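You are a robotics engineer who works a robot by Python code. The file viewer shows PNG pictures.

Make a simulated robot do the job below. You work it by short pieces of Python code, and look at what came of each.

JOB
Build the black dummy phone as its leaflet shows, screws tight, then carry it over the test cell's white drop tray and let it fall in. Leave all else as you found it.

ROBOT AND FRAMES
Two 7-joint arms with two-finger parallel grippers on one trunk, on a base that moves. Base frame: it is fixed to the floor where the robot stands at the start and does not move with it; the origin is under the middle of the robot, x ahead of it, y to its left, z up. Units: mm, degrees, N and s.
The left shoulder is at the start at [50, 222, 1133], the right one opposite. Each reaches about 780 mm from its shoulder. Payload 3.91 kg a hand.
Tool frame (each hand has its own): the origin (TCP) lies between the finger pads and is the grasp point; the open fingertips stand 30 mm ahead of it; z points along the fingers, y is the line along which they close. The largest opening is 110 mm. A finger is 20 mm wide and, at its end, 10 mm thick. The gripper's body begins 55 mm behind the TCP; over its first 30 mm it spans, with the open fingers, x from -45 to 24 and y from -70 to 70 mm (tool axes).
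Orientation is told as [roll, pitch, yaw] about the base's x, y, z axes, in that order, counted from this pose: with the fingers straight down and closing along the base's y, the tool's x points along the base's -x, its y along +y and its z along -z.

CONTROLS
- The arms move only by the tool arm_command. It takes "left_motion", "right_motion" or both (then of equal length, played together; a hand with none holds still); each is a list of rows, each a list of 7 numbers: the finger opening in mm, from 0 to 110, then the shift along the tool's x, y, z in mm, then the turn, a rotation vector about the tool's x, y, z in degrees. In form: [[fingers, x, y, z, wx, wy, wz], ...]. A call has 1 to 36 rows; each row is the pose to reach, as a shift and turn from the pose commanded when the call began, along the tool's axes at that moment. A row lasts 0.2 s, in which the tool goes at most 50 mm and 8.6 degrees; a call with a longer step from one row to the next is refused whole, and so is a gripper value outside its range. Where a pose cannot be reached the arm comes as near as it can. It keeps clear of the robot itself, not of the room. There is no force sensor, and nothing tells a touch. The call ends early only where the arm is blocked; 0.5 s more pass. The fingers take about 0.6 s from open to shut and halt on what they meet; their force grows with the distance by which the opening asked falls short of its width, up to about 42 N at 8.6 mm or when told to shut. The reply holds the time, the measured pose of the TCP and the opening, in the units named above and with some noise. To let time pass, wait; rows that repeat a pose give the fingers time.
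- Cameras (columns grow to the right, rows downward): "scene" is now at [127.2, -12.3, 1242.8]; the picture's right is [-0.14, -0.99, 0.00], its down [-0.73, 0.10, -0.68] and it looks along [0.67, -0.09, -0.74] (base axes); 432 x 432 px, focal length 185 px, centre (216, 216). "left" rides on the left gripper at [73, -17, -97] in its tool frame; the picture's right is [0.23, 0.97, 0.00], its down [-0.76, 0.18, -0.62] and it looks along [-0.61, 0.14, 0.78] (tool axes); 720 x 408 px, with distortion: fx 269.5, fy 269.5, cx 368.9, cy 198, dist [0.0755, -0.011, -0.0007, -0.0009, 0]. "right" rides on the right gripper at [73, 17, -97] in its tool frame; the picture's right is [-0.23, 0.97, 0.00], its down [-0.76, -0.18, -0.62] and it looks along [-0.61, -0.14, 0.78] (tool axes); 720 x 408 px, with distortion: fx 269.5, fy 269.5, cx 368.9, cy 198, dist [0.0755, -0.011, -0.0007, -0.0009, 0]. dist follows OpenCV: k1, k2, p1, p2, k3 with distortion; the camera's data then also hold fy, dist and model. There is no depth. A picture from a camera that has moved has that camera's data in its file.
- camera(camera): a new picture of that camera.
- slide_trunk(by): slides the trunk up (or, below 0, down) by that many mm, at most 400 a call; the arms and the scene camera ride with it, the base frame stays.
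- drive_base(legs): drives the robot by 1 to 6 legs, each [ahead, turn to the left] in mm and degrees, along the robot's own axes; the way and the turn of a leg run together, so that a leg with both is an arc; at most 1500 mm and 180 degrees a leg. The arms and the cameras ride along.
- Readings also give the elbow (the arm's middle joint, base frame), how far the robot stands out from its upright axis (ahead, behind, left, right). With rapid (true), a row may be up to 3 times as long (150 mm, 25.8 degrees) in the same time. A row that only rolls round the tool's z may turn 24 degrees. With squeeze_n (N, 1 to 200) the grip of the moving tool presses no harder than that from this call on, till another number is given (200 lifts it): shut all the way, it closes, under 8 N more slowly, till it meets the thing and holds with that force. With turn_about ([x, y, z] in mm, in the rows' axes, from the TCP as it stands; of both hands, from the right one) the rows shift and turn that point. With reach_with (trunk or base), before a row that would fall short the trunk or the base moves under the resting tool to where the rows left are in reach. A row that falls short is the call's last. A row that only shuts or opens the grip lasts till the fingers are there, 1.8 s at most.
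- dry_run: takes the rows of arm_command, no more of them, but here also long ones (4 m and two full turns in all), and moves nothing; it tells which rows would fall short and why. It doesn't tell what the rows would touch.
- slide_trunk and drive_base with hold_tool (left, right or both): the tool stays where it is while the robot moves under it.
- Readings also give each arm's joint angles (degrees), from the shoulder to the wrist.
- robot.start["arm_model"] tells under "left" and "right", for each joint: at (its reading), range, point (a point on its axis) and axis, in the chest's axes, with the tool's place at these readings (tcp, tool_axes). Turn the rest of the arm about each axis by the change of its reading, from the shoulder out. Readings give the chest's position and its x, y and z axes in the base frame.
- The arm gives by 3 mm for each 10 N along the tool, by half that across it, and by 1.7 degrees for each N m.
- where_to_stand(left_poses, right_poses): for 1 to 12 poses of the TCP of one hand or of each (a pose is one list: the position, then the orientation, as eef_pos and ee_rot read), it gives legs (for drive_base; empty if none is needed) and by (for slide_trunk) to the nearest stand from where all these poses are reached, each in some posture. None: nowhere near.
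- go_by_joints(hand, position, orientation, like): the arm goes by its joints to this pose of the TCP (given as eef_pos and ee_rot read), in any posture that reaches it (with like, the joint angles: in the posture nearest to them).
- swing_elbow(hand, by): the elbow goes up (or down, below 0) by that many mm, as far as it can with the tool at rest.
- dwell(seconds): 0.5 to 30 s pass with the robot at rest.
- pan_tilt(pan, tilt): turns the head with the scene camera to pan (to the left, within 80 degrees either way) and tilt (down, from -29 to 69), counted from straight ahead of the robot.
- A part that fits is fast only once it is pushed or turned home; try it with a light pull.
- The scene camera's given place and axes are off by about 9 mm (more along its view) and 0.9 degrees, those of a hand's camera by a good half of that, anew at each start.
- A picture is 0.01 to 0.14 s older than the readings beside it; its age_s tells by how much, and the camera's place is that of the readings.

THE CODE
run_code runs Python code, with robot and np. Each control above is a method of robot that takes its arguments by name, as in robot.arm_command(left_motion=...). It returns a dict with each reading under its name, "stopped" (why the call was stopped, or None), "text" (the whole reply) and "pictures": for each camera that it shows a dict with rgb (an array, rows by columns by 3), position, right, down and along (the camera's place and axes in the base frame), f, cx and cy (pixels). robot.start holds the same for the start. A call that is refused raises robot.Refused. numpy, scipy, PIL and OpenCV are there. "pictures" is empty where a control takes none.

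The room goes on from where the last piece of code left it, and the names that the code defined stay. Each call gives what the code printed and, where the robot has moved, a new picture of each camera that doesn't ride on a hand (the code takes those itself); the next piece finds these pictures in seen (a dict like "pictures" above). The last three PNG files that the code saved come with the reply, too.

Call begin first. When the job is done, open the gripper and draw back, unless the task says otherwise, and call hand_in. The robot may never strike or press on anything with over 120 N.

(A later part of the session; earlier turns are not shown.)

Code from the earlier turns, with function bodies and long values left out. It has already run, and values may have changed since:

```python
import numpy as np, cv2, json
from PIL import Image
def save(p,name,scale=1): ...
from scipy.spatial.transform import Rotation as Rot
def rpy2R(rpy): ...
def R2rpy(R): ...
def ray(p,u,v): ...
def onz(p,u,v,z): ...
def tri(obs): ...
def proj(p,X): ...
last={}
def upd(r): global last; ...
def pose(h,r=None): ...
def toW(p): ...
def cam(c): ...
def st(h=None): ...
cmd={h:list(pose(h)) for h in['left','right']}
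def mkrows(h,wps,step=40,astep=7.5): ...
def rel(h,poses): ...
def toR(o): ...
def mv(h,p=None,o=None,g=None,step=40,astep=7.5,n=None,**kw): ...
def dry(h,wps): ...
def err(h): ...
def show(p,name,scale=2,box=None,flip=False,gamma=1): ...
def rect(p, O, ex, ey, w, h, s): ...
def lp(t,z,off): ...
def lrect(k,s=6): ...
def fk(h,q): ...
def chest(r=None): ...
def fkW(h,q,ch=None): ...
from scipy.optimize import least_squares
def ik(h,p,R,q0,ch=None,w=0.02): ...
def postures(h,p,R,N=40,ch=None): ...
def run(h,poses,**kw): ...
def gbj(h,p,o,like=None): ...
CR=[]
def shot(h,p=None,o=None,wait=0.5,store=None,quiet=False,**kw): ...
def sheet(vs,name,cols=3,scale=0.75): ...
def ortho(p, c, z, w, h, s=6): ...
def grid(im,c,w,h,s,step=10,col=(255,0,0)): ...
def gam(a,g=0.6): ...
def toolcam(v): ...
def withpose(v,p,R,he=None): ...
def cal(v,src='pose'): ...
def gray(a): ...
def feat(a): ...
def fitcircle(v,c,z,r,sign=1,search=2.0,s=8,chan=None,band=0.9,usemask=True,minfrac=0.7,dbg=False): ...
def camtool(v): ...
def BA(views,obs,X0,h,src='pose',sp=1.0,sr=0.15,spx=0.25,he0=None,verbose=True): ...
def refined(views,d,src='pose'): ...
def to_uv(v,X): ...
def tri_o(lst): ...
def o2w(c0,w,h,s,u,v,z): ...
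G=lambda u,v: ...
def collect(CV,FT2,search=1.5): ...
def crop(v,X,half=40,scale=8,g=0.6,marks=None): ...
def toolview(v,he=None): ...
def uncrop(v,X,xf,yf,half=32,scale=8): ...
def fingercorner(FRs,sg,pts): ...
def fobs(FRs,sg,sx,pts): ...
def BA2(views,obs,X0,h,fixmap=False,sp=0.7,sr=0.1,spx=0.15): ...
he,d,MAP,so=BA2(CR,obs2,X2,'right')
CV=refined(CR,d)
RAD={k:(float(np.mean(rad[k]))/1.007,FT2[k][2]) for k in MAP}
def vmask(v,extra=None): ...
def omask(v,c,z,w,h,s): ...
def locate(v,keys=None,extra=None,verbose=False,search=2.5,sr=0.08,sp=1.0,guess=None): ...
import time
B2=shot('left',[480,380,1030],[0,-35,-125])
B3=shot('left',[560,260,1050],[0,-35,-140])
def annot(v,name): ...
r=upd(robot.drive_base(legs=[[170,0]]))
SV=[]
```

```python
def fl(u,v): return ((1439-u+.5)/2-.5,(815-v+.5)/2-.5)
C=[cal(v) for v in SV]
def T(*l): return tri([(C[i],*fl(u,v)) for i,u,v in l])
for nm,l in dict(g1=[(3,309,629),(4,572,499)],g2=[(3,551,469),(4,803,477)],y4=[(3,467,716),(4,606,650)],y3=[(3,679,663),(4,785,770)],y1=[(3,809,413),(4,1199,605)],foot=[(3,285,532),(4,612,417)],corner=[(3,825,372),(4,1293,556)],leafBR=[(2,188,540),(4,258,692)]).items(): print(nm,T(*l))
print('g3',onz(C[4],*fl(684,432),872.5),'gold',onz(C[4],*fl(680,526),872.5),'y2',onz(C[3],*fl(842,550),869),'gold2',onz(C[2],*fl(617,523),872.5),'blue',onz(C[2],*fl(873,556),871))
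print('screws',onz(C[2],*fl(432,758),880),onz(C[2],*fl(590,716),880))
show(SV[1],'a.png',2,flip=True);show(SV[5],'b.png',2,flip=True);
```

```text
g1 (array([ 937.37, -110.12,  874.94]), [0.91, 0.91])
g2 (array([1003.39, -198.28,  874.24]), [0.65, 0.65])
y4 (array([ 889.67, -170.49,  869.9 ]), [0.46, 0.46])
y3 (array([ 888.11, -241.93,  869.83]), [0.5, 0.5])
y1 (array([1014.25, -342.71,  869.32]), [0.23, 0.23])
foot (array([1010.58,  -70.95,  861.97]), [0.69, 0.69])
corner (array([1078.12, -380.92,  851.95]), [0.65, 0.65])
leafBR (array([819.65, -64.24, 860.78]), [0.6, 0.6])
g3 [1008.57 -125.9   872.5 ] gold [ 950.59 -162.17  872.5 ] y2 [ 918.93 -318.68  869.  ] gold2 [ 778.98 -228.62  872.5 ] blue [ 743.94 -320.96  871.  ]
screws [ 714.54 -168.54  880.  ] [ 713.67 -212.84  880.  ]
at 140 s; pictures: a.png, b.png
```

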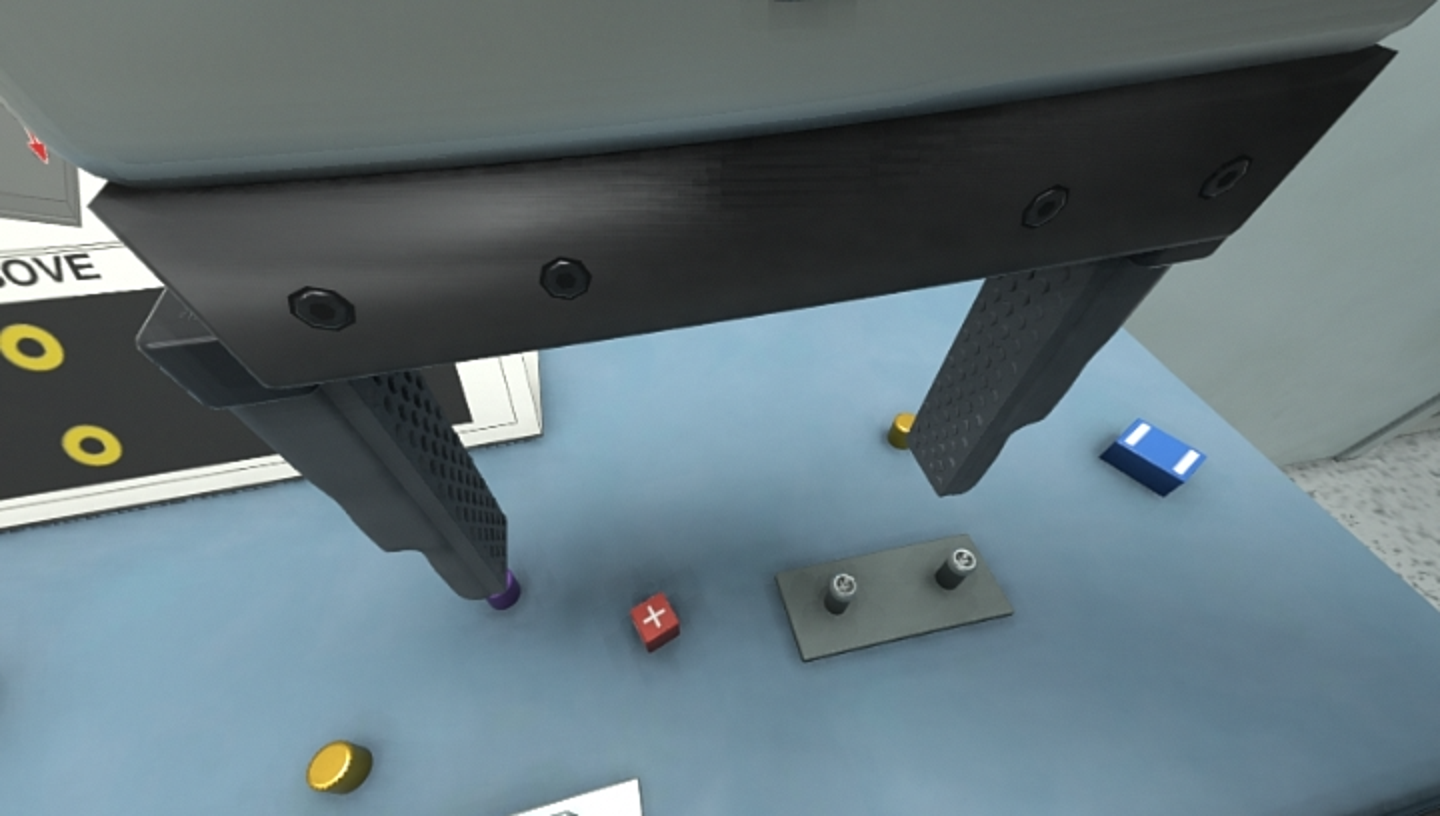

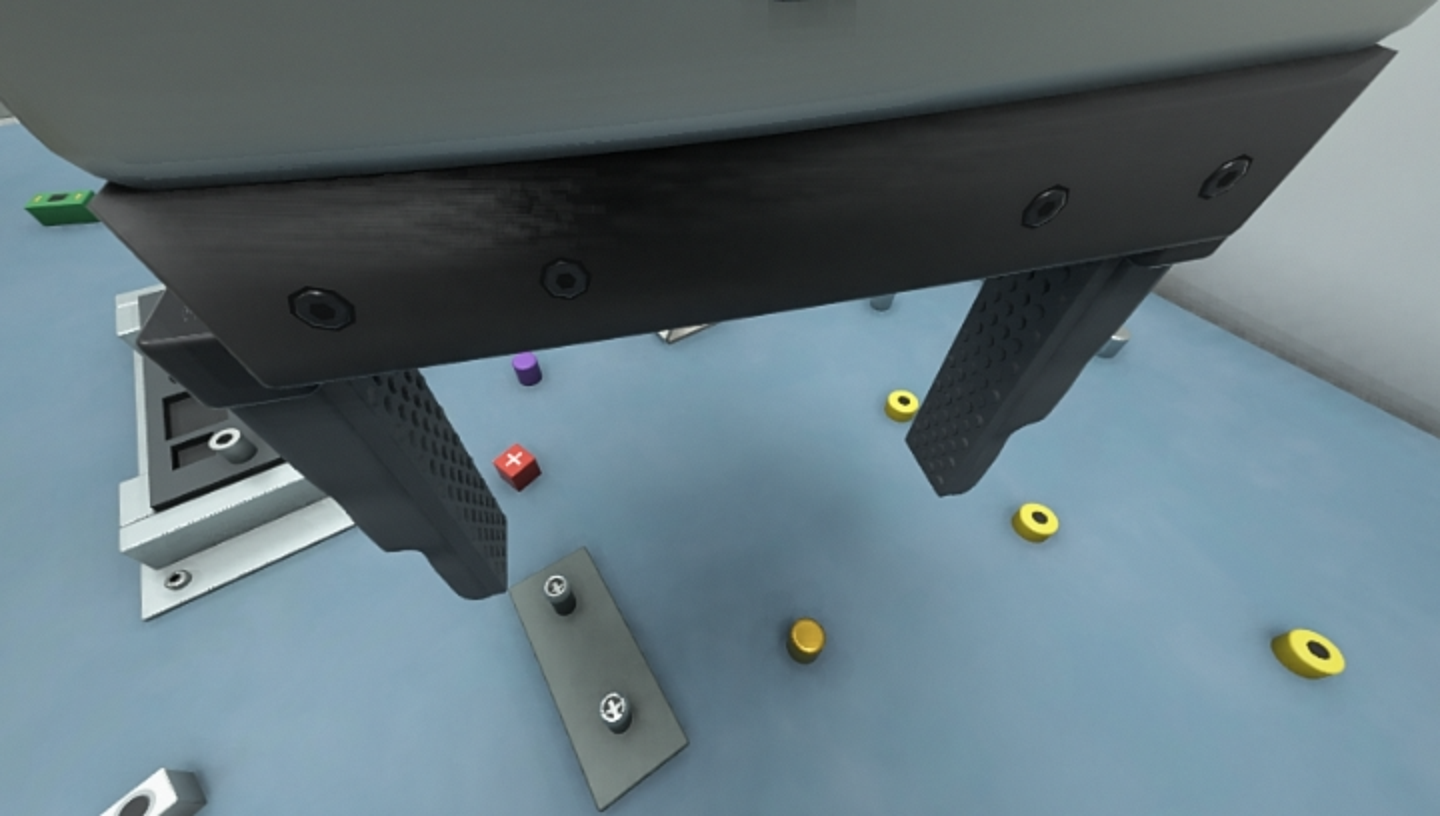

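```python
_th=np.linspace(0,2*np.pi,48,endpoint=False)
def cylV(r,h,c=0.6,cb=None):
    cb=c if cb is None else cb
    return np.concatenate([np.c_[rr*np.cos(_th),rr*np.sin(_th),np.full(48,z)] for rr,z in [(r-cb,0),(r,cb),(r,h-c),(r-c,h)]])
def boxV(a,b,h,c=0.0):
    return np.array([[sx*a/2,sy*b/2,z] for sx in(-1,1) for sy in(-1,1) for z in(0,h)],float)
def Rz(a): return Rot.from_euler('z',a,degrees=True).as_matrix()
def edgepts(v,V,band,spacing=1.0,usemask=True,thr=6):
    uv=proj(v,V).astype(np.float32);H=cv2.convexHull(uv)[:,0,:].astype(float);cen=H.mean(0)
    H2=np.roll(H,-1,0);L=np.linalg.norm(H2-H,axis=1);cum=np.r_[0,np.cumsum(L)]
    s=np.arange(0.5,cum[-1],spacing);i=np.searchsorted(cum,s,'right')-1;f=(s-cum[i])/L[i]
    P_=H[i]+(H2[i]-H[i])*f[:,None];t=(H2[i]-H[i])/L[i][:,None];n=np.c_[t[:,1],-t[:,0]];n*=np.sign(((P_-cen)*n).sum(1))[:,None]
    keep=(L[i]<6)|((s-cum[i]>1.2)&(cum[i+1]-s>1.2));P_,n,t=P_[keep],n[keep],t[keep]
    ds=np.arange(-band-.5,band+.51,0.25)
    Q=P_[:,None,:]+ds[None,:,None]*n[:,None,:]
    if 'f32' not in v: v['f32']=np.sqrt(v['rgb'].astype(np.float32)*255)*0.5+v['rgb'].astype(np.float32)*0.5
    prof=0
    for o in(-.7,0,.7):
        QQ=(Q+o*t[:,None,:]).astype(np.float32);prof=prof+cv2.remap(v['f32'],QQ[...,0],QQ[...,1],cv2.INTER_CUBIC)/3
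    g=np.linalg.norm(prof[:,4:]-prof[:,:-4],axis=2);dd=ds[2:-2]
    gw=g*np.exp(-0.5*(dd/(band*1.2))**2)
    j=gw.argmax(1);ar=np.arange(len(j));ok=(j>0)&(j<len(dd)-1)&(g[ar,j]>thr)
    jj=np.clip(j,1,len(dd)-2);a,b,c=g[ar,jj-1],g[ar,jj],g[ar,jj+1]
    e=dd[jj]+0.25*np.clip(0.5*(a-c)/(a-2*b+c-1e-9),-1,1)
    E=P_+e[:,None]*n
    ok&=(E[:,0]>2)&(E[:,0]<717)&(E[:,1]>2)&(E[:,1]<405)
    if usemask:
        if 'mask' not in v: v['mask']=vmask(v)
        m=cv2.erode(v['mask'],np.ones((3,3),np.uint8))
        for PP in (E,P_): ok&=m[np.clip(np.round(PP[:,1]).astype(int),0,407),np.clip(np.round(PP[:,0]).astype(int),0,719)]>0
    return E[ok],n[ok],len(ok)
def fitsil(views,model,x0,prior=None,bands=(4,2.5,1.5,1.2),usemask=True,sel=None):
    x=np.array(x0,float);xp=x.copy();prior=np.full(len(x),50.) if prior is None else np.array(prior,float)
    for b in bands:
        ed=[edgepts(v,model(x),b,usemask=usemask) for v in views]
        if sel is not None: ed=[(E[k],n[k],N) for v,(E,n,N) in zip(views,ed) for k in [sel(v,E,n)]]
        def f(x):
            V=model(x);out=[]
            for v,(E,n,_) in zip(views,ed):
                if len(E): out.append(((E*n).sum(1)-(n@proj(v,V).T).max(1))/0.3)
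            return np.concatenate(out+[(x-xp)/prior])
        so=least_squares(f,x,loss='cauchy' if b<3 else 'soft_l1',f_scale=1.5,diff_step=None,x_scale=1.0);x=so.x
    r=so.fun[:-len(x)]*0.3
    info=dict(n=len(r),N=sum(e[2] for e in ed),med=float(np.median(np.abs(r))) if len(r) else 9,inl=int((np.abs(r)<0.5).sum()),ed=ed,sd=np.sqrt(np.diag(np.linalg.pinv(so.jac.T@so.jac))))
    return x,info
def overlay(v,Vs,X=None,half=30,scale=8,ed=None,g=0.7,pts=None):
    if isinstance(Vs,np.ndarray): Vs=[Vs]
    if X is None: X=Vs[0].mean(0)
    u,vv=proj(v,X)[0];u,vv=int(round(np.clip(u,0,719))),int(round(np.clip(vv,0,407)))
    a=cv2.copyMakeBorder(v['rgb'],half,half,half,half,cv2.BORDER_CONSTANT)[vv:vv+2*half,u:u+2*half]
    a=cv2.resize(gam(a,g),None,fx=scale,fy=scale,interpolation=cv2.INTER_CUBIC)
    tr=lambda m:((m-[u-half,vv-half]+.5)*scale-.5)
    for V,col in zip(Vs,[(255,0,0),(0,255,0),(0,255,255),(255,255,0)]*5):
        H=tr(cv2.convexHull(proj(v,V).astype(np.float32))[:,0,:]);cv2.polylines(a,[np.round(H*16).astype(np.int32)],True,col,1,cv2.LINE_AA,4)
    if ed is not None:
        for m in tr(ed[0]): cv2.circle(a,(int(round(m[0])),int(round(m[1]))),1,(255,255,0),-1)
    if pts is not None:
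        for m in tr(proj(v,pts)): cv2.drawMarker(a,(int(round(m[0])),int(round(m[1]))),(255,0,255),cv2.MARKER_CROSS,9,1)
    return np.ascontiguousarray(a[::-1,::-1])
def tile(ims,name,cols=3):
    ims=list(ims)
    while len(ims)%cols: ims.append(np.zeros_like(ims[0]))
    Image.fromarray(np.vstack([np.hstack(ims[i:i+cols]) for i in range(0,len(ims),cols)])).save(name)
for v in CV: v.setdefault('open',110.);v.pop('mask',None)
mod=lambda x:cylV(x[3],x[4],0.6)+x[:3]
ims=[]
for nm,c in dict(gold=(704.2,-5.2),pur=(748.1,-49.2)).items():
    x,inf=fitsil(CV,mod,[*c,860.8,5.55,12]);print(nm,x,inf['n'],inf['med'],inf['sd'])
    ims+=[overlay(CV[i],mod(x),half=18,scale=12,ed=inf['ed'][i]) for i in (0,8,11)]
tile(ims,'a.png')
modb=lambda x:boxV(x[4],x[5],x[6])@Rz(x[3]).T+x[:3]
for nm,c in dict(wh=(595,-157.5,860.8,12,15,11,12),red=(722.4,-103.4,860.8,20,12,12,12)).items():
    x,inf=fitsil(CV,modb,c,bands=(5,4,2.5,1.5,1.2));print(nm,x,inf['n'],inf['med'],inf['sd'])
```

```text
gold [704.16  -5.04 859.19   5.74  12.61] 926 0.16652221379361265 [0.04 0.02 0.08 0.02 0.1 ]
pur [747.72 -49.62 859.92   5.89  13.24] 700 0.14367438913122044 [0.05 0.02 0.07 0.02 0.08]
wh [ 594.95 -157.05  857.08   13.08   15.47   11.68   15.56] 1248 0.20600230298109778 [0.02 0.07 0.13 0.12 0.02 0.13 0.16]
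red [ 721.92 -102.99  859.93   19.31   12.42   12.36   11.82] 770 0.07872631211255054 [0.05 0.03 0.09 0.35 0.03 0.04 0.13]
at 140 s; pictures: a.png
```

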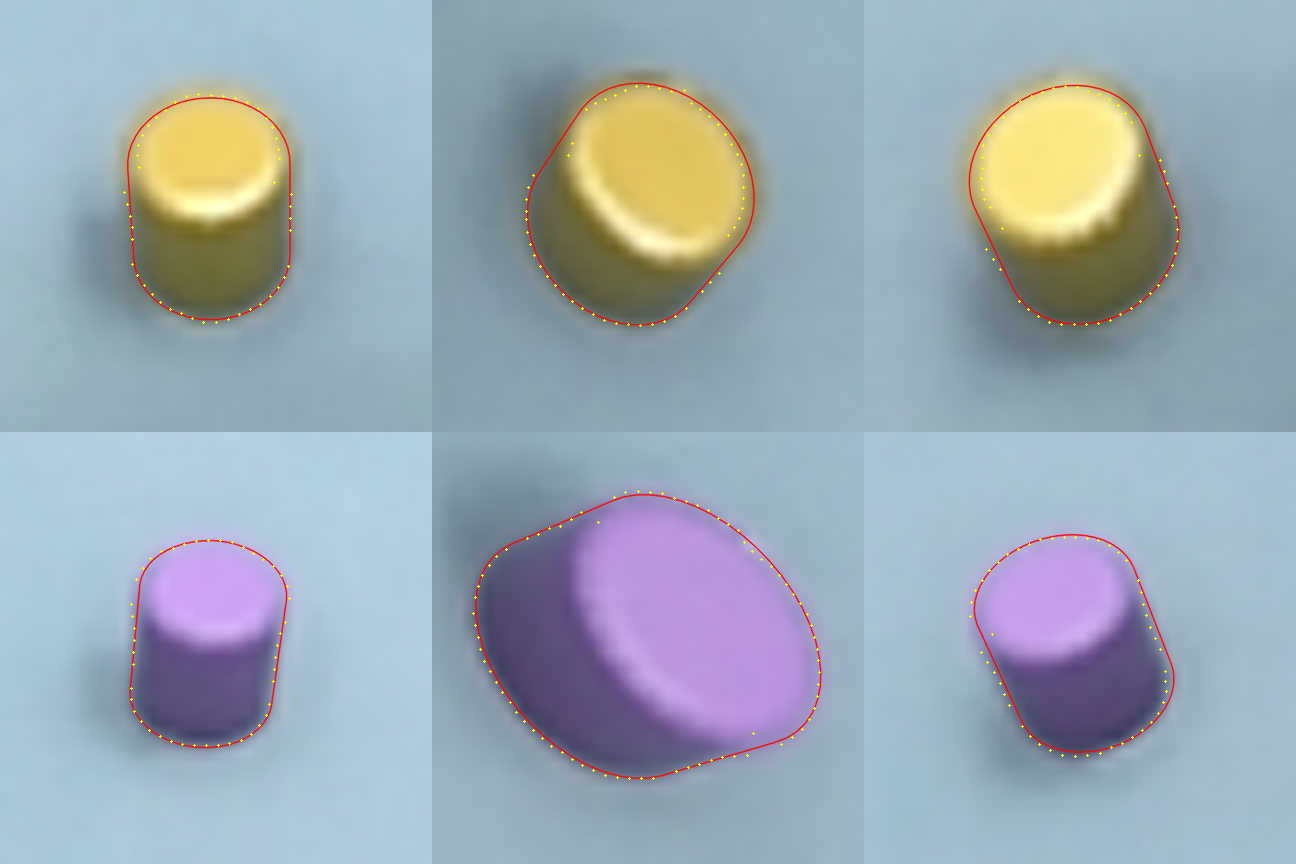

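```python
ZT=860.0;ZC=881.9;JA=float(np.degrees(np.arctan2(-(MAP['bL'][0]-MAP['bR'][0]),MAP['bL'][1]-MAP['bR'][1])));print('jig angle',JA)
def edgepol(v,V,band,pol,spacing=1.0,thr=2.0,maxn=80):
    uv=proj(v,V).astype(np.float32);H=cv2.convexHull(uv)[:,0,:].astype(float);cen=H.mean(0)
    H2=np.roll(H,-1,0);L=np.linalg.norm(H2-H,axis=1);cum=np.r_[0,np.cumsum(L)]
    s=np.arange(0.5,cum[-1],max(spacing,cum[-1]/maxn));i=np.searchsorted(cum,s,'right')-1;f=(s-cum[i])/L[i]
    P_=H[i]+(H2[i]-H[i])*f[:,None];t=(H2[i]-H[i])/L[i][:,None];n=np.c_[t[:,1],-t[:,0]];n*=np.sign(((P_-cen)*n).sum(1))[:,None]
    keep=((L[i]<6)|((s-cum[i]>1.5)&(cum[i+1]-s>1.5)))&(P_[:,0]>band+2)&(P_[:,0]<717-band)&(P_[:,1]>band+2)&(P_[:,1]<405-band)
    P_,n,t=P_[keep],n[keep],t[keep]
    if len(P_)==0: return P_,n,0
    ds=np.arange(-band-.5,band+.51,0.25);Q=P_[:,None,:]+ds[None,:,None]*n[:,None,:]
    if 'g32' not in v: v['g32']=gray(v['rgb'])
    prof=0
    for o in(-1,0,1):
        QQ=(Q+o*t[:,None,:]).astype(np.float32);prof=prof+cv2.remap(v['g32'],QQ[...,0],QQ[...,1],cv2.INTER_CUBIC)/3
    g=(prof[:,4:]-prof[:,:-4]);g=g*pol if pol else np.abs(g);dd=ds[2:-2]
    j=(g*np.exp(-0.5*(dd/(band*1.2))**2)).argmax(1);ar=np.arange(len(j));ok=(j>0)&(j<len(dd)-1)&(g[ar,j]>thr)
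    jj=np.clip(j,1,len(dd)-2);a,b,c=g[ar,jj-1],g[ar,jj],g[ar,jj+1]
    E=P_+(dd[jj]+0.25*np.clip(0.5*(a-c)/(a-2*b+c-1e-9),-1,1))[:,None]*n
    m=cv2.erode(v['mask'],np.ones((3,3),np.uint8))
    for PP in (E,P_): ok&=m[np.clip(np.round(PP[:,1]).astype(int),0,407),np.clip(np.round(PP[:,0]).astype(int),0,719)]>0
    return E[ok],n[ok],len(ok)
def circV(c,r): return np.c_[c[0]+r*np.cos(_th),c[1]+r*np.sin(_th),np.full(48,c[2])]
def rectV(c,a,b,ang): return np.array([[sx*a/2,sy*b/2,0] for sx in(-1,1) for sy in(-1,1)])@Rz(ang).T+np.array(c)
def fitpol(views,model,x0,pol,bands=(2,1.3),prior=50):
    x=np.array(x0,float);xp=x.copy()
    for v in views:
        if 'mask' not in v: v['mask']=vmask(v)
    for b in bands:
        ed=[edgepol(v,model(x),b,pol) for v in views]
        def f(x):
            V=model(x);return np.concatenate([((E*n).sum(1)-(n@proj(v,V).T).max(1))/0.3 for v,(E,n,_) in zip(views,ed) if len(E)]+[(x-xp)/np.array(prior)])
        so=least_squares(f,x,loss='cauchy',f_scale=1.0);x=so.x
    return x,float(np.median(np.abs(so.fun))*.3),len(so.fun)
OUT={};POCK={}
for k,x0 in dict(pg=(650.2,-14.8,16.6,28.6),pb=(623,-14.6,20.5,26.6),pw=(650.8,-38.8,16.6,12.6),pr=(620.8,-38.6,13.5,13.3)).items():
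    x,m,n=fitpol(CV,lambda x:rectV([x[0],x[1],x[4]],x[2],x[3],JA),[*x0,ZC],1);print(k,x,m,n);POCK[k]=x;OUT[k]=(rectV([x[0],x[1],x[4]],x[2],x[3],JA),1)
for k in ['f0','f1','f2','f3','n0','n1','n2','n3','bL','bR','sBL','sBR','sFL','sFR']:
    x,m,n=fitpol(CV,lambda x:circV(x[:3],x[3]),[*MAP[k],RAD[k][0]],1);print(k,x,m,n);OUT[k]=(circV(x[:3],x[3]),1)
for k in ['bL','bR']:
    x,m,n=fitpol(CV,lambda x:circV(x[:3],x[3]),[*MAP[k],5.0],-1);print(k+'o',x,m,n);OUT[k+'o']=(circV(x[:3],x[3]),-1)
```

```text
jig angle -0.6197024632631003
pg [650.04 -14.76  16.69  28.68 882.21] 0.06761559049584775 1306
pb [623.06 -14.46  20.7   26.68 882.22] 0.07488939843162257 1312
pw [650.76 -38.73  16.7   12.72 882.25] 0.06830725801034987 1188
pr [620.81 -38.42  13.69  13.68 882.25] 0.0782720048265304 1168
f0 [650.83  58.27 882.1    6.4 ] 0.07249026889867594 944
f1 [650.67  42.27 882.09   6.4 ] 0.07017299168467162 975
f2 [650.5   26.26 882.12   6.38] 0.06820569690924572 1068
f3 [650.3   10.26 882.17   6.38] 0.060158856368 1015
n0 [622.82  58.55 882.13   6.41] 0.07005107933866839 1145
n1 [622.63  42.53 882.19   6.41] 0.08025945538807377 1194
n2 [622.48  26.56 882.14   6.4 ] 0.0774633995825127 1190
n3 [622.31  10.56 882.19   6.4 ] 0.0707155413801317 1179
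bL [636.93  71.42 892.37   2.57] 0.06287256420733911 397
bR [635.63 -50.56 892.53   2.49] 0.07198584353537285 429
sBL [670.   100.88 865.46   1.56] 0.11509764781195386 144
sBR [668.34 -80.98 865.23   1.46] 0.09835622620255435 147
sFL [604.24 101.58 865.36   1.56] 0.10154744093500767 97
sFR [602.44 -80.23 865.25   1.45] 0.1109733762920655 185
bLo [636.96  71.45 892.24   4.82] 0.06821176826503006 703
bRo [635.68 -50.58 892.35   4.83] 0.07844277840806058 830
at 140 s; pictures: none, as the robot has not moved
```

```python
ZC=882.15
HOLE={k:OUT[k][0].mean(0) for k in ['f0','f1','f2','f3','n0','n1','n2','n3','pg','pb','pw','pr','bL','bR']}
OCC={}   # world convex occluders (placed parts)
OFF=set() # outlines no longer visible
def locate(v,extra=None,verbose=False,sr=0.08,sp=1.0,guess=None,outs=None,bands=(4.5,2.5,1.3)):
    pc,Rc=v['pose'];outs=outs or {k:o for k,o in OUT.items() if k not in OFF}
    x=np.zeros(6) if guess is None else np.r_[np.array(guess)-pc,0,0,0]
    def mk(x): return withpose(v,pc+x[:3],Rot.from_rotvec(np.radians(x[3:])).as_matrix()@Rc)
    v['g32']=gray(v['rgb']);m0=vmask(v,extra)
    for b in bands:
        cv=mk(x);m=m0.copy();ed=[]
        for V in OCC.values():
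            if ((V-cv['position'])@cv['along']).min()>20: 
                mm=np.zeros_like(m);cv2.fillConvexPoly(mm,np.round(cv2.convexHull(proj(cv,V).astype(np.float32))).astype(np.int32),1);m[cv2.dilate(mm,np.ones((3,3),np.uint8))>0]=0
        cv['mask']=m
        for k,(V,pol) in outs.items():
            if ((V-cv['position'])@cv['along']).min()<30: continue
            if np.abs(proj(cv,V)-[360,204]).max()>900: continue
            if b>3 and np.ptp(V[:,0])<6: continue
            E,n,N=edgepol(cv,V,b,pol,thr=2.5)
            if len(E)>=5: ed.append((k,V,E,n))
        if not ed: break
        def f(x):
            c=mk(x);return np.concatenate([((E*n).sum(1)-(n@proj(c,V).T).max(1))/0.3 for k,V,E,n in ed]+[x[:3]/sp,x[3:]/sr])
        so=least_squares(f,x,loss='cauchy' if b<4 else 'soft_l1',f_scale=1.0);x=so.x
    cv=mk(x);cv['tool']=(pc+x[:3],Rot.from_rotvec(np.radians(x[3:])).as_matrix()@Rc);cv['mask']=m0
    if ed:
        r=so.fun[:-6]*.3;cv['nf']=len(r);cv['inl']=int((np.abs(r)<.3).sum());cv['med']=float(np.median(np.abs(r)));cv['sd']=np.sqrt(np.diag(np.linalg.pinv(so.jac.T@so.jac)))[:3];cv['ed']=ed
    else: cv['nf']=0;cv['inl']=0;cv['med']=9;cv['sd']=np.ones(3);cv['ed']=[]
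    if verbose: print('loc',cv['tool'][0],R2rpy(cv['tool'][1]),'vs meas',x,'n',cv['nf'],cv['inl'],'med %.2f'%cv['med'],'sd',cv['sd'])
    return cv
t0=time.time()
for v in [CR[0],CR[7],SV[0]]:
    v.setdefault('open',110.);locate(v,verbose=True)
print(time.time()-t0, CR[0]['pose'][0]+d[0,:3],CR[7]['pose'][0]+d[7,:3])
CYL=cylV(6.0,13.0,0.7)
R90=rpy2R([0,0,90])
tg=np.array([704.16,-5.04])
mv('right',[704,-60,960],[0,0,90],g=26)
c=shot('right',[704.2,-9.5,915],None);cv=locate(c,verbose=True)
x,inf=fitsil([cv],lambda x:CYL+[x[0],x[1],ZT],tg);print(x,inf['n'],inf['med'])
tile([overlay(cv,CYL+[*x,ZT],half=60,scale=6,ed=inf['ed'][0])],'a.png',1);show(c,'b.png',2,flip=True);
```

```text
loc [640.77  -2.39 961.49] [ 0.11 -0.11 -0.01] vs meas [-0.86  0.19 -0.71  0.01 -0.01 -0.01] n 984 958 med 0.07 sd [0.07 0.06 0.04]
loc [640.36   0.21 960.38] [ 0.28 -0.1  89.83] vs meas [ 0.32  0.29  0.48 -0.1   0.08  0.13] n 838 824 med 0.07 sd [0.12 0.08 0.09]
loc [662.25 -37.38 967.8 ] [ 0.21  0.22 -0.14] vs meas [-0.34 -0.95  0.1   0.01 -0.08 -0.04] n 993 918 med 0.08 sd [0.1  0.06 0.07]
0.7733793258666992 [640.76  -2.4  961.55] [640.29   0.15 960.22]
True err [-2.05  0.38  4.  ] [-0.2 -0.1 -0.1] [87.7, 16.7, -90.9, 99.5, 87.5, -89.0, -7.4]
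loc [702.92  -9.72 917.67] [ 0.03  0.25 89.86] vs meas [ 0.77 -0.6  -1.33 -0.05  0.13 -0.04] n 849 810 med 0.08 sd [0.03 0.03 0.08]
[703.94  -5.22] 73 0.20152588316645392
at 143 s; pictures: scene, a.png, b.png
```

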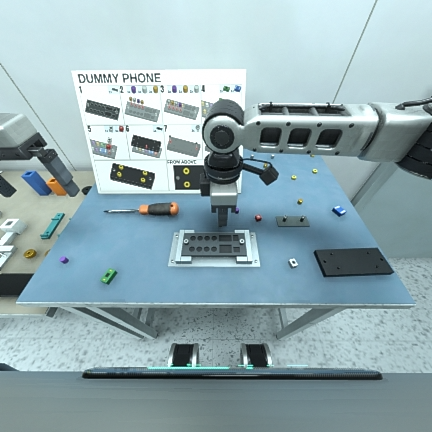

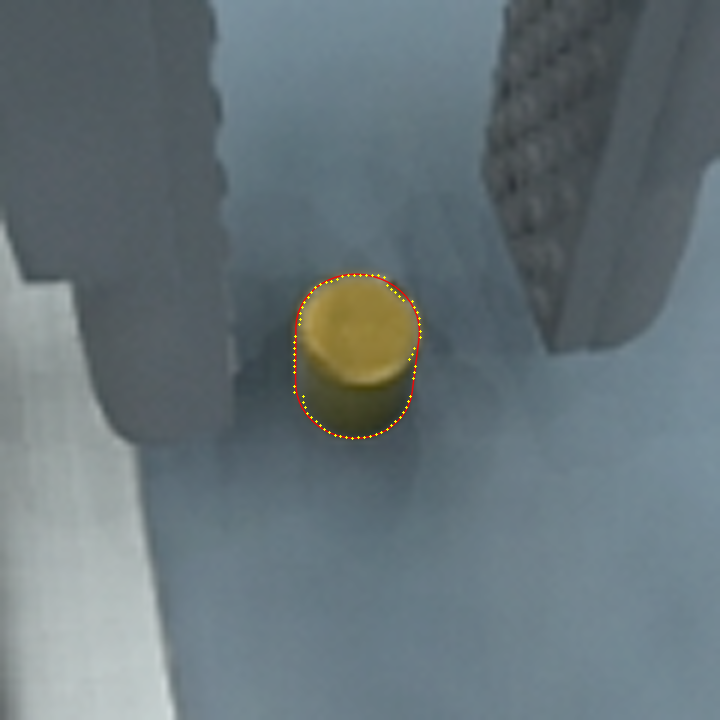

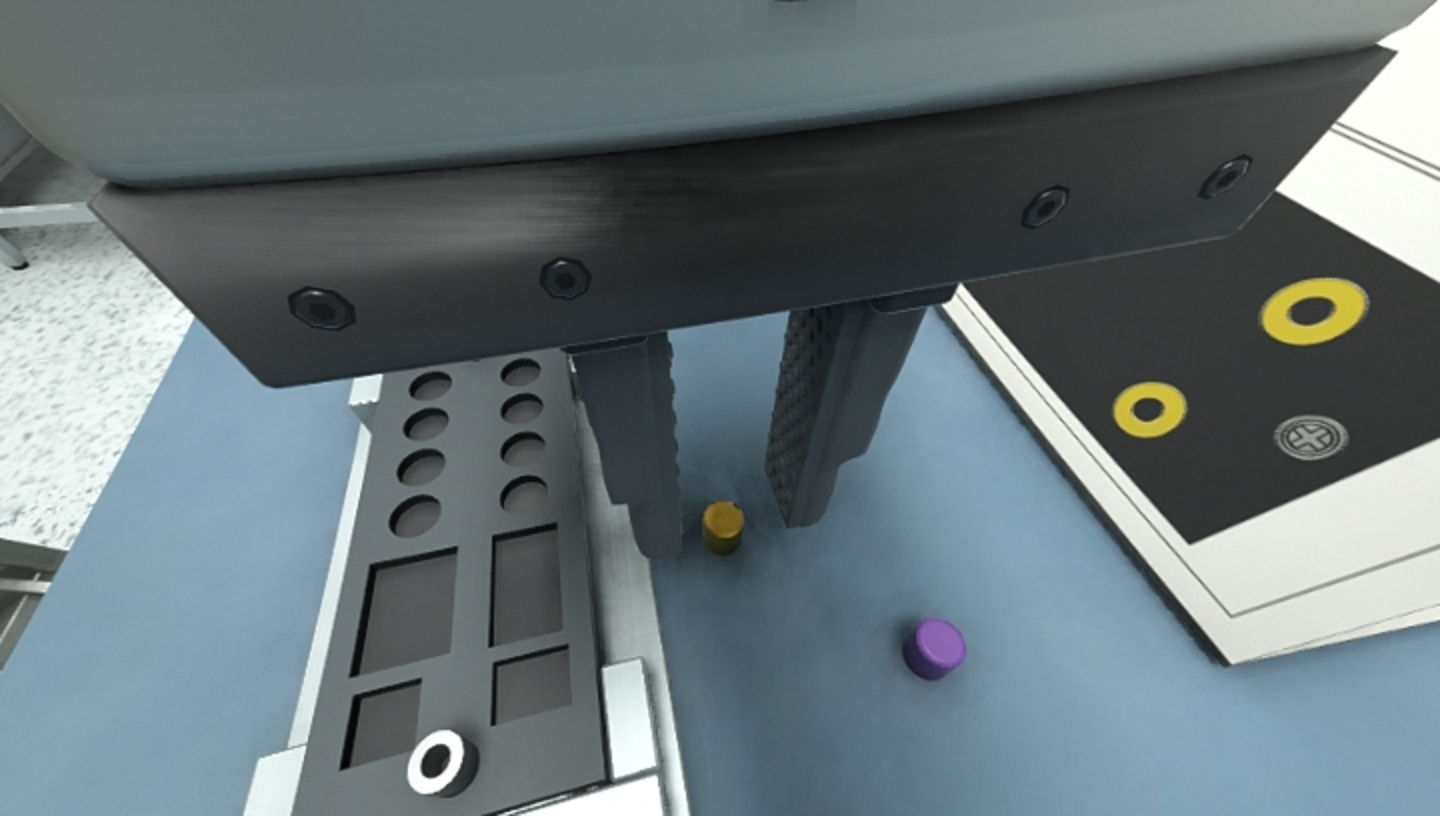

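```python
LOG=[]
def look(h,extra=None,wait=0,**kw):
    c=shot(h,wait=wait,quiet=True);cv=locate(c,extra,**kw);LOG.append((h,cmd[h][0].copy(),cv['tool'][0].copy(),c['pose'][0].copy(),c['q'],last['clock']));return cv
def goto(h,target,tol=0.3,tolz=0.6,maxit=8,extra=None,cv=None,gain=1.0,verbose=True,off=np.zeros(3),**kw):
    # drive the tool-fixed point off to target, by camera
    for it in range(maxit+1):
        if cv is None: cv=look(h,extra,**kw)
        e=np.array(target)-(cv['tool'][0]+cv['tool'][1]@off)
        if verbose: print('  it',it,'e',e,'inl',cv['inl'],cv['nf'])
        if (np.linalg.norm(e[:2])<tol and abs(e[2])<tolz) or it==maxit: break
        g=gain if it<1 or np.abs(e).max()>1.5 else 0.7
        ee=e*g
        if abs(e[2])<tolz*0.6: ee[2]=0
        mv(h,cmd[h][0]+ee);cv=None
    return cv,e
cv,e=goto('right',[704.0,-9.7,905],tol=0.8,tolz=1,cv=cv)
cv,e=goto('right',[704.0,-9.7,896.5],tol=0.5,tolz=0.6,cv=cv)
x,inf=fitsil([cv],lambda x:CYL+[x[0],x[1],ZT],[704,-5.2]);print(x,inf['n'],inf['med'])
im1=overlay(cv,CYL+[*x,ZT],half=40,scale=7,ed=inf['ed'][0])
mv('right',g=0,squeeze_n=20);print(last['right_opening'])
cv2_=look('right',wait=0.5);print(last['right_opening'],cv2_['tool'][0]-cv['tool'][0])
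p,R=cv2_['tool'];off=R.T@(np.array([*x,ZT])-p);print('off',off)
im2=overlay(cv2_,CYL+[*x,ZT],half=40,scale=7)
mv('right',cmd['right'][0]+[0,0,45],step=15)
cv3=look('right');print(last['right_opening'])
p,R=cv3['tool'];im3=overlay(cv3,CYL+p+R@off,half=40,scale=7)
tile([im1,im2,im3],'a.png')
```

```text
it 0 e [  1.08   0.02 -12.67] inl 810 849
  it 1 e [-0.58 -0.07  1.15] inl 724 776
  it 2 e [-0.95  0.47  0.58] inl 722 775
  it 3 e [-0.9   0.44  0.63] inl 723 774
  it 4 e [0.05 0.32 0.57] inl 715 766
  it 0 e [ 0.05  0.32 -7.93] inl 715 766
  it 1 e [0.18 0.21 0.76] inl 639 711
  it 2 e [-1.05 -0.87  0.15] inl 679 752
  it 3 e [ 0.04 -1.08  0.22] inl 676 750
  it 4 e [0.03 0.56 0.27] inl 641 706
  it 5 e [0.07 0.6  0.28] inl 647 708
  it 6 e [0.04 0.63 0.28] inl 640 708
  it 7 e [1.   0.51 0.15] inl 648 706
  it 8 e [-0.01 -0.18  0.24] inl 681 737
[703.8   -5.14] 81 0.23869699377638653
11.0
11.0 [-0.06  0.11 -0.05]
off [-4.42  0.15 36.19]
11.0
at 152 s; pictures: scene, a.png
```

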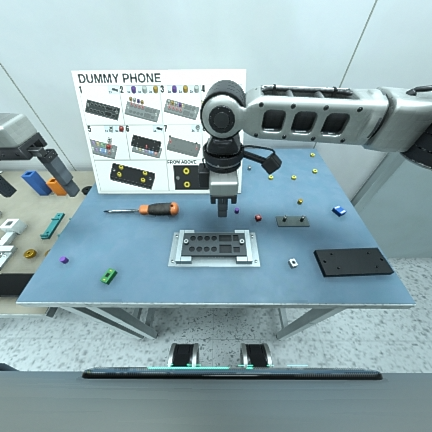

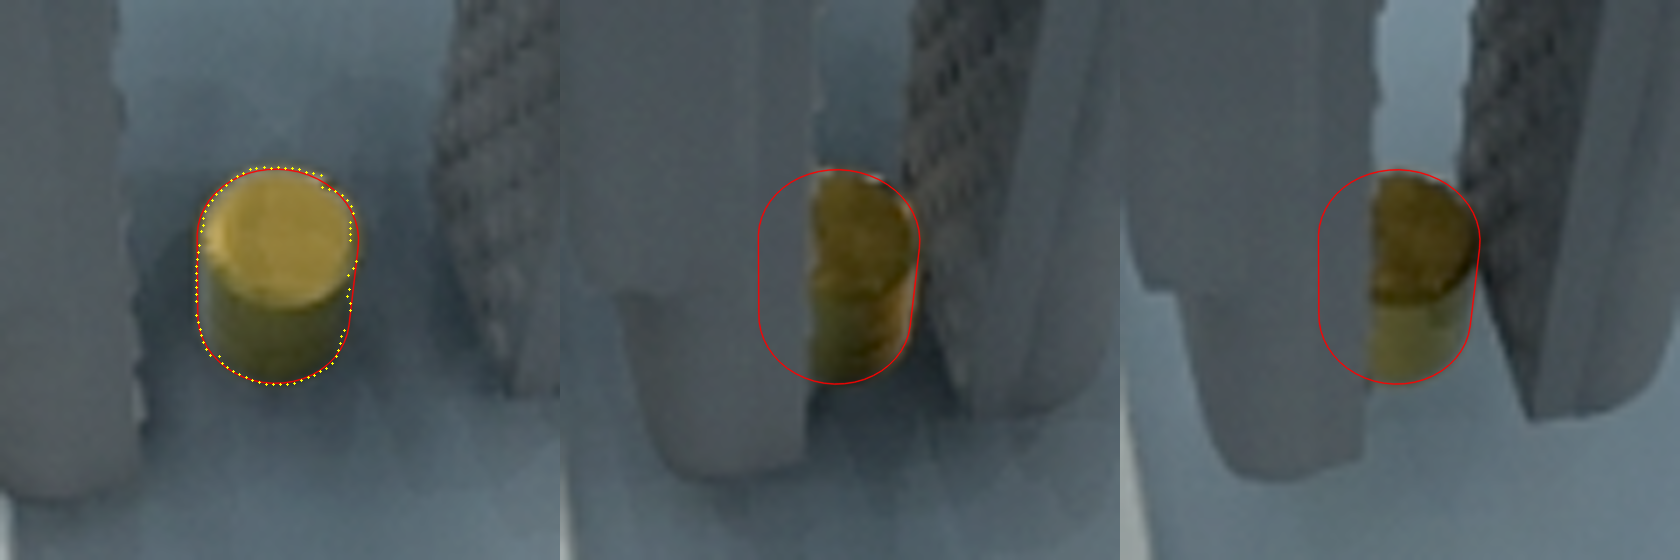

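```python
off[1]=0.05
def heldV(V,off,Rrel=None):
    # V in upright part coords -> tool frame
    return V@(np.diag([-1.,1,-1]) if Rrel is None else Rrel).T+off
ex=[heldV(cylV(6.6,13),off)]
H=HOLE['f0'].copy()
def tcp_for(X,off,R): return np.array(X)-R@off
mv('right',tcp_for([H[0],H[1],903],off,R90),step=25)
cv,e=goto('right',[H[0],H[1],889],tol=0.9,tolz=1,extra=ex,off=off)
cv,e=goto('right',[H[0],H[1],884],tol=0.25,tolz=0.7,extra=ex,off=off,cv=cv,maxit=12)
print(cv['sd'],R2rpy(cv['tool'][1]))
p,R=cv['tool']
tile([overlay(cv,[ex[0]@R.T+p,OUT['f0'][0],OUT['n0'][0],OUT['f1'][0]],half=70,scale=7)],'a.png',1)
```

```text
it 0 e [ -1.21  -0.05 -14.28] inl 552 598
  it 1 e [ 0.31 -0.17 -0.23] inl 535 588
  it 0 e [ 0.31 -0.17 -5.23] inl 535 588
  it 1 e [-0.55  0.97  0.16] inl 524 563
  it 2 e [0.32 0.11 0.43] inl 530 564
  it 3 e [0.43 0.02 0.48] inl 518 565
  it 4 e [ 0.48 -0.03  0.48] inl 524 571
  it 5 e [ 0.5  -0.06  0.4 ] inl 529 575
  it 6 e [-0.45  0.85  0.5 ] inl 514 563
  it 7 e [ 0.35 -0.01  0.54] inl 517 564
  it 8 e [-0.52 -0.14 -0.38] inl 511 572
  it 9 e [-0.6  -0.11 -0.52] inl 519 571
  it 10 e [ 0.3  -0.09 -0.52] inl 538 583
  it 11 e [0.38 0.85 0.7 ] inl 512 563
  it 12 e [ 0.35 -0.26  0.69] inl 532 572
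[0.09 0.06 0.07] [ 0.16  0.38 89.9 ]
at 159 s; pictures: scene, a.png
```

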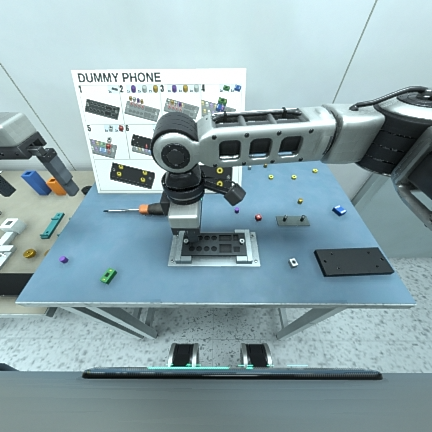

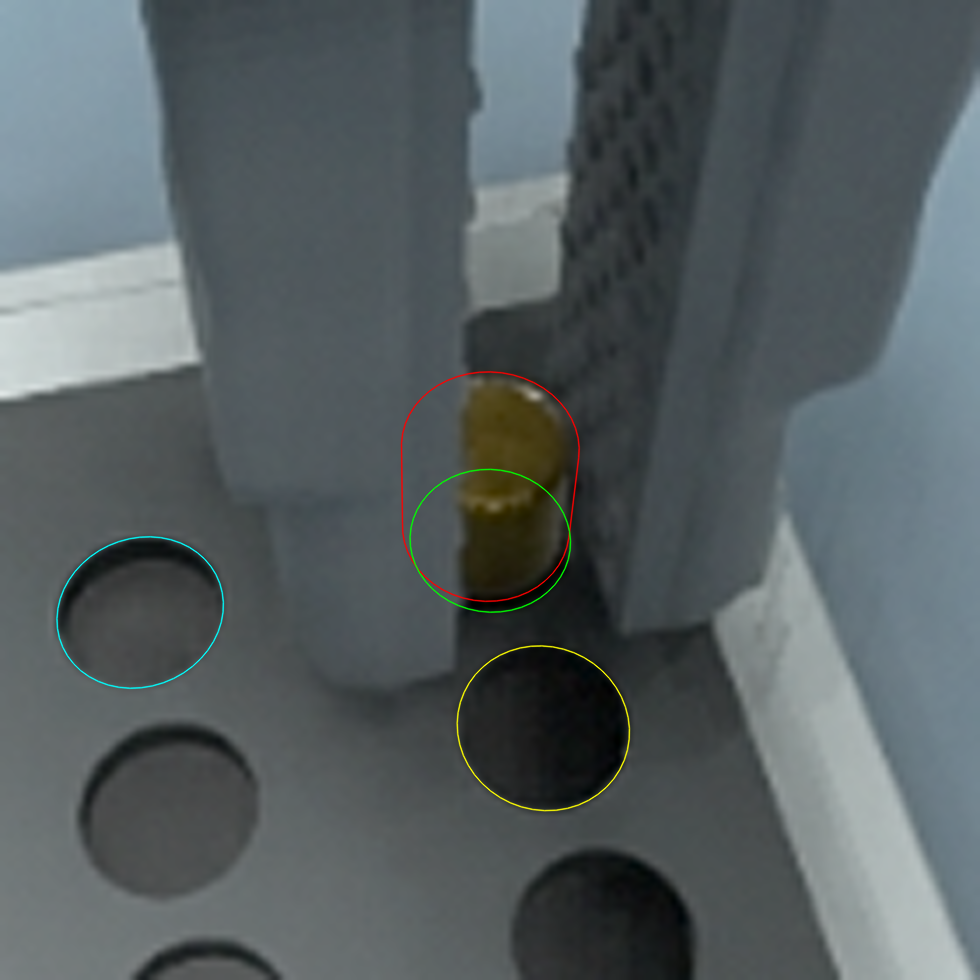

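```python
for l in LOG[-13:]: print(l[1]-LOG[-1][1],l[2]-LOG[-1][2],l[3]-LOG[-1][3],l[4])
def bottom(cv,off): p,R=cv['tool'];return p+R@off
for dz in [-1.5,-1.5,-1.5]:
    mv('right',cmd['right'][0]+[0,0,dz]);cv=look('right',ex);b=bottom(cv,off);print(b-H,'cmd',cmd['right'][0]+R90@off-H,cv['inl'],last['right_opening'])
p,R=cv['tool']
tile([overlay(cv,[heldV(CYL,off)@R.T+p,OUT['f0'][0],OUT['n0'][0],OUT['f1'][0]],half=50,scale=8)],'a.png',1)
```

```text
[-0.76 -1.47  3.76] [-0.04 -0.12  5.92] [-0.51 -0.62  6.6 ] [88.7, 5.4, -90.6, 100.3, 88.6, -89.7, 4.6]
[-0.45 -1.64 -1.47] [ 0.85 -1.29  0.53] [ 1.15 -1.06  0.8 ] [88.2, 5.6, -91.1, 100.2, 88.0, -89.3, 4.4]
[-0.84 -0.97 -1.47] [-0.   -0.43  0.25] [-0.1  -0.57  0.5 ] [88.2, 5.4, -91.2, 100.3, 87.9, -89.3, 4.6]
[-0.61 -0.89 -1.16] [-0.11 -0.36  0.2 ] [-0.1  -0.57  0.5 ] [88.1, 5.4, -91.2, 100.3, 87.9, -89.3, 4.6]
[-0.31 -0.87 -0.83] [-0.13 -0.26  0.2 ] [-0.14 -0.48  0.5 ] [88.1, 5.4, -91.2, 100.3, 87.9, -89.3, 4.6]
[ 0.03 -0.9  -0.49] [-0.19 -0.25  0.28] [-0.14 -0.48  0.5 ] [88.2, 5.4, -91.2, 100.3, 87.9, -89.3, 4.6]
[ 0.37 -0.94 -0.49] [ 0.75 -1.12  0.19] [ 0.49 -1.85 -0.2 ] [88.2, 5.6, -91.2, 100.2, 87.9, -89.3, 4.4]
[ 0.06 -0.34 -0.14] [ 0.03 -0.29  0.15] [-0.35  1.47 -0.7 ] [88.1, 5.4, -91.1, 100.2, 87.9, -89.3, 4.6]
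[ 0.31 -0.35  0.24] [ 0.78 -0.14  1.07] [-0.24  0.34  1.2 ] [88.2, 5.4, -91.0, 100.1, 88.0, -89.4, 4.4]
[-0.05 -0.45  0.24] [ 0.86 -0.17  1.21] [-0.11  0.28  1.3 ] [88.2, 5.4, -91.0, 100.0, 88.0, -89.4, 4.4]
[-0.48 -0.53 -0.12] [-0.03 -0.17  1.21] [0.42 0.59 1.1 ] [88.2, 5.4, -91.0, 100.2, 88.0, -89.4, 4.6]
[-0.27 -0.59 -0.49] [-0.04 -1.09 -0.  ] [ 0.06 -0.73  0.1 ] [88.1, 5.6, -91.1, 100.4, 87.9, -89.3, 4.6]
[0. 0. 0.] [0. 0. 0.] [0. 0. 0.] [88.1, 5.3, -91.1, 100.2, 87.9, -89.3, 4.6]
[0.72 0.5  1.13] cmd [-0.45  1.42  1.36] 516 11.0
[0.48 0.28 0.34] cmd [-0.45  1.42 -0.14] 511 11.0
[ 0.29  0.16 -1.77] cmd [-0.45  1.42 -1.64] 518 11.0
at 161 s; pictures: scene, a.png
```

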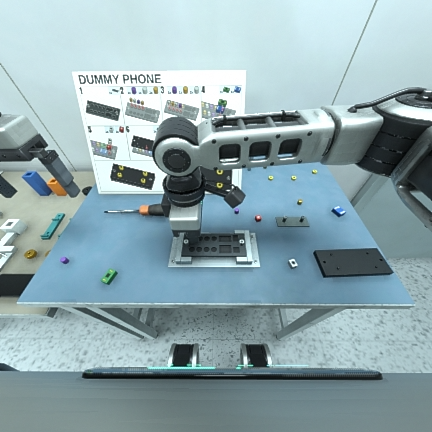

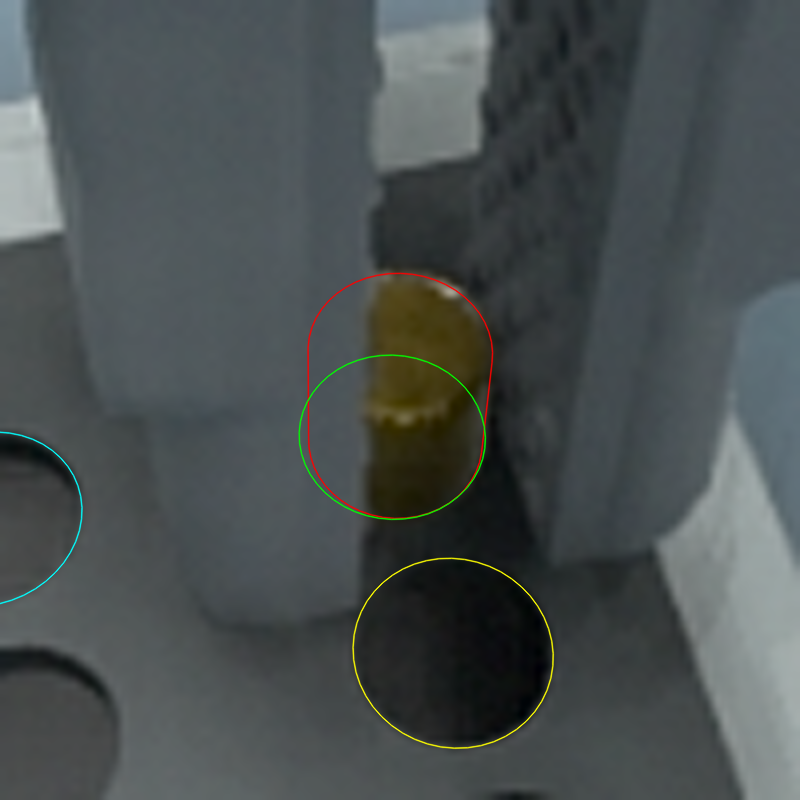

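```python
for dz in [-1.5,-1.5,-1.5,-1.5]:
    mv('right',cmd['right'][0]+[0,0,dz]);cv=look('right',ex);b=bottom(cv,off);print(b-H,'cmd',cmd['right'][0]+R90@off-H,cv['inl'],last['right_opening'],R2rpy(cv['tool'][1]))
    if b[2]-(cmd['right'][0]+R90@off)[2]>4.5: break
p,R=cv['tool']
tile([overlay(cv,[heldV(CYL,off)@R.T+p,OUT['f0'][0],OUT['n0'][0],OUT['f1'][0]],half=50,scale=8)],'a.png',1)
```

```text
[ 0.43 -0.06 -2.88] cmd [-0.45  1.42 -3.14] 496 11.0 [ 0.1   0.24 89.88]
[-0.27  0.15 -2.96] cmd [-0.45  1.42 -4.64] 503 11.0 [-0.05  0.26 89.91]
[-0.26  0.17 -2.98] cmd [-0.45  1.42 -6.14] 495 11.0 [-0.07  0.23 89.9 ]
[-0.19  0.4  -3.27] cmd [-0.45  1.42 -7.64] 500 11.1 [-0.11  0.09 89.93]
at 163 s; pictures: scene, a.png
```

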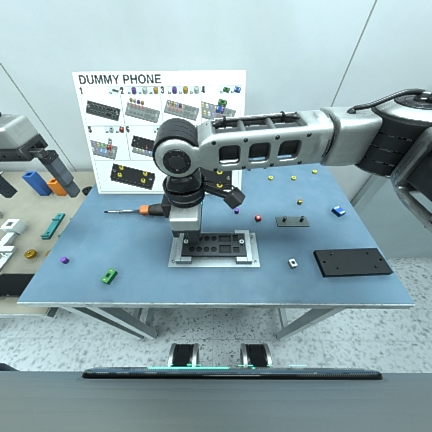

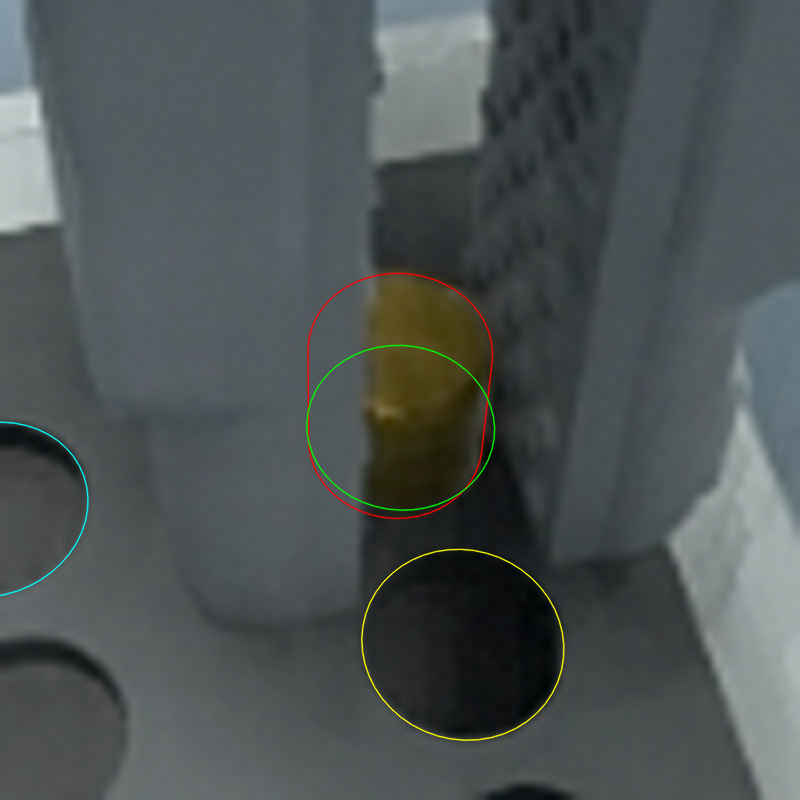

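```python
mv('right',cmd['right'][0]+[0,-0.7,4.5]);cv=look('right',ex);print(bottom(cv,off)-H,cv['pose'][0]+R90@off-H)
mv('right',g=0,squeeze_n=3,n=3);cv=look('right',ex);print(bottom(cv,off)-H,last['right_opening'])
ims=[]
for dz in [1.5,1.5]:
    mv('right',cmd['right'][0]+[0,0,dz]);cv=look('right',ex);b=bottom(cv,off);print(b-H,'meas',cv['pose'][0]+R90@off-H,'cmd',cmd['right'][0]+R90@off-H,cv['inl'],last['right_opening'],R2rpy(cv['tool'][1]))
    p,R=cv['tool'];ims.append(overlay(cv,[heldV(CYL,off)@R.T+p,OUT['f0'][0],OUT['n0'][0],OUT['f1'][0]],half=50,scale=8))
tile(ims,'a.png',2)
```

```text
[-0.27  0.33 -3.3 ] [-0.81  1.39 -4.19]
[-0.29 -0.45 -3.35] 11.0
[-0.12 -0.46 -2.44] meas [ 0.65 -0.2  -2.49] cmd [-0.45  0.72 -1.64] 507 11.0 [ 0.04  0.14 89.97]
[-0.18 -0.41 -1.31] meas [ 0.71 -0.07 -0.89] cmd [-0.45  0.72 -0.14] 507 11.0 [ 0.08  0.12 90.  ]
at 165 s; pictures: scene, a.png
```

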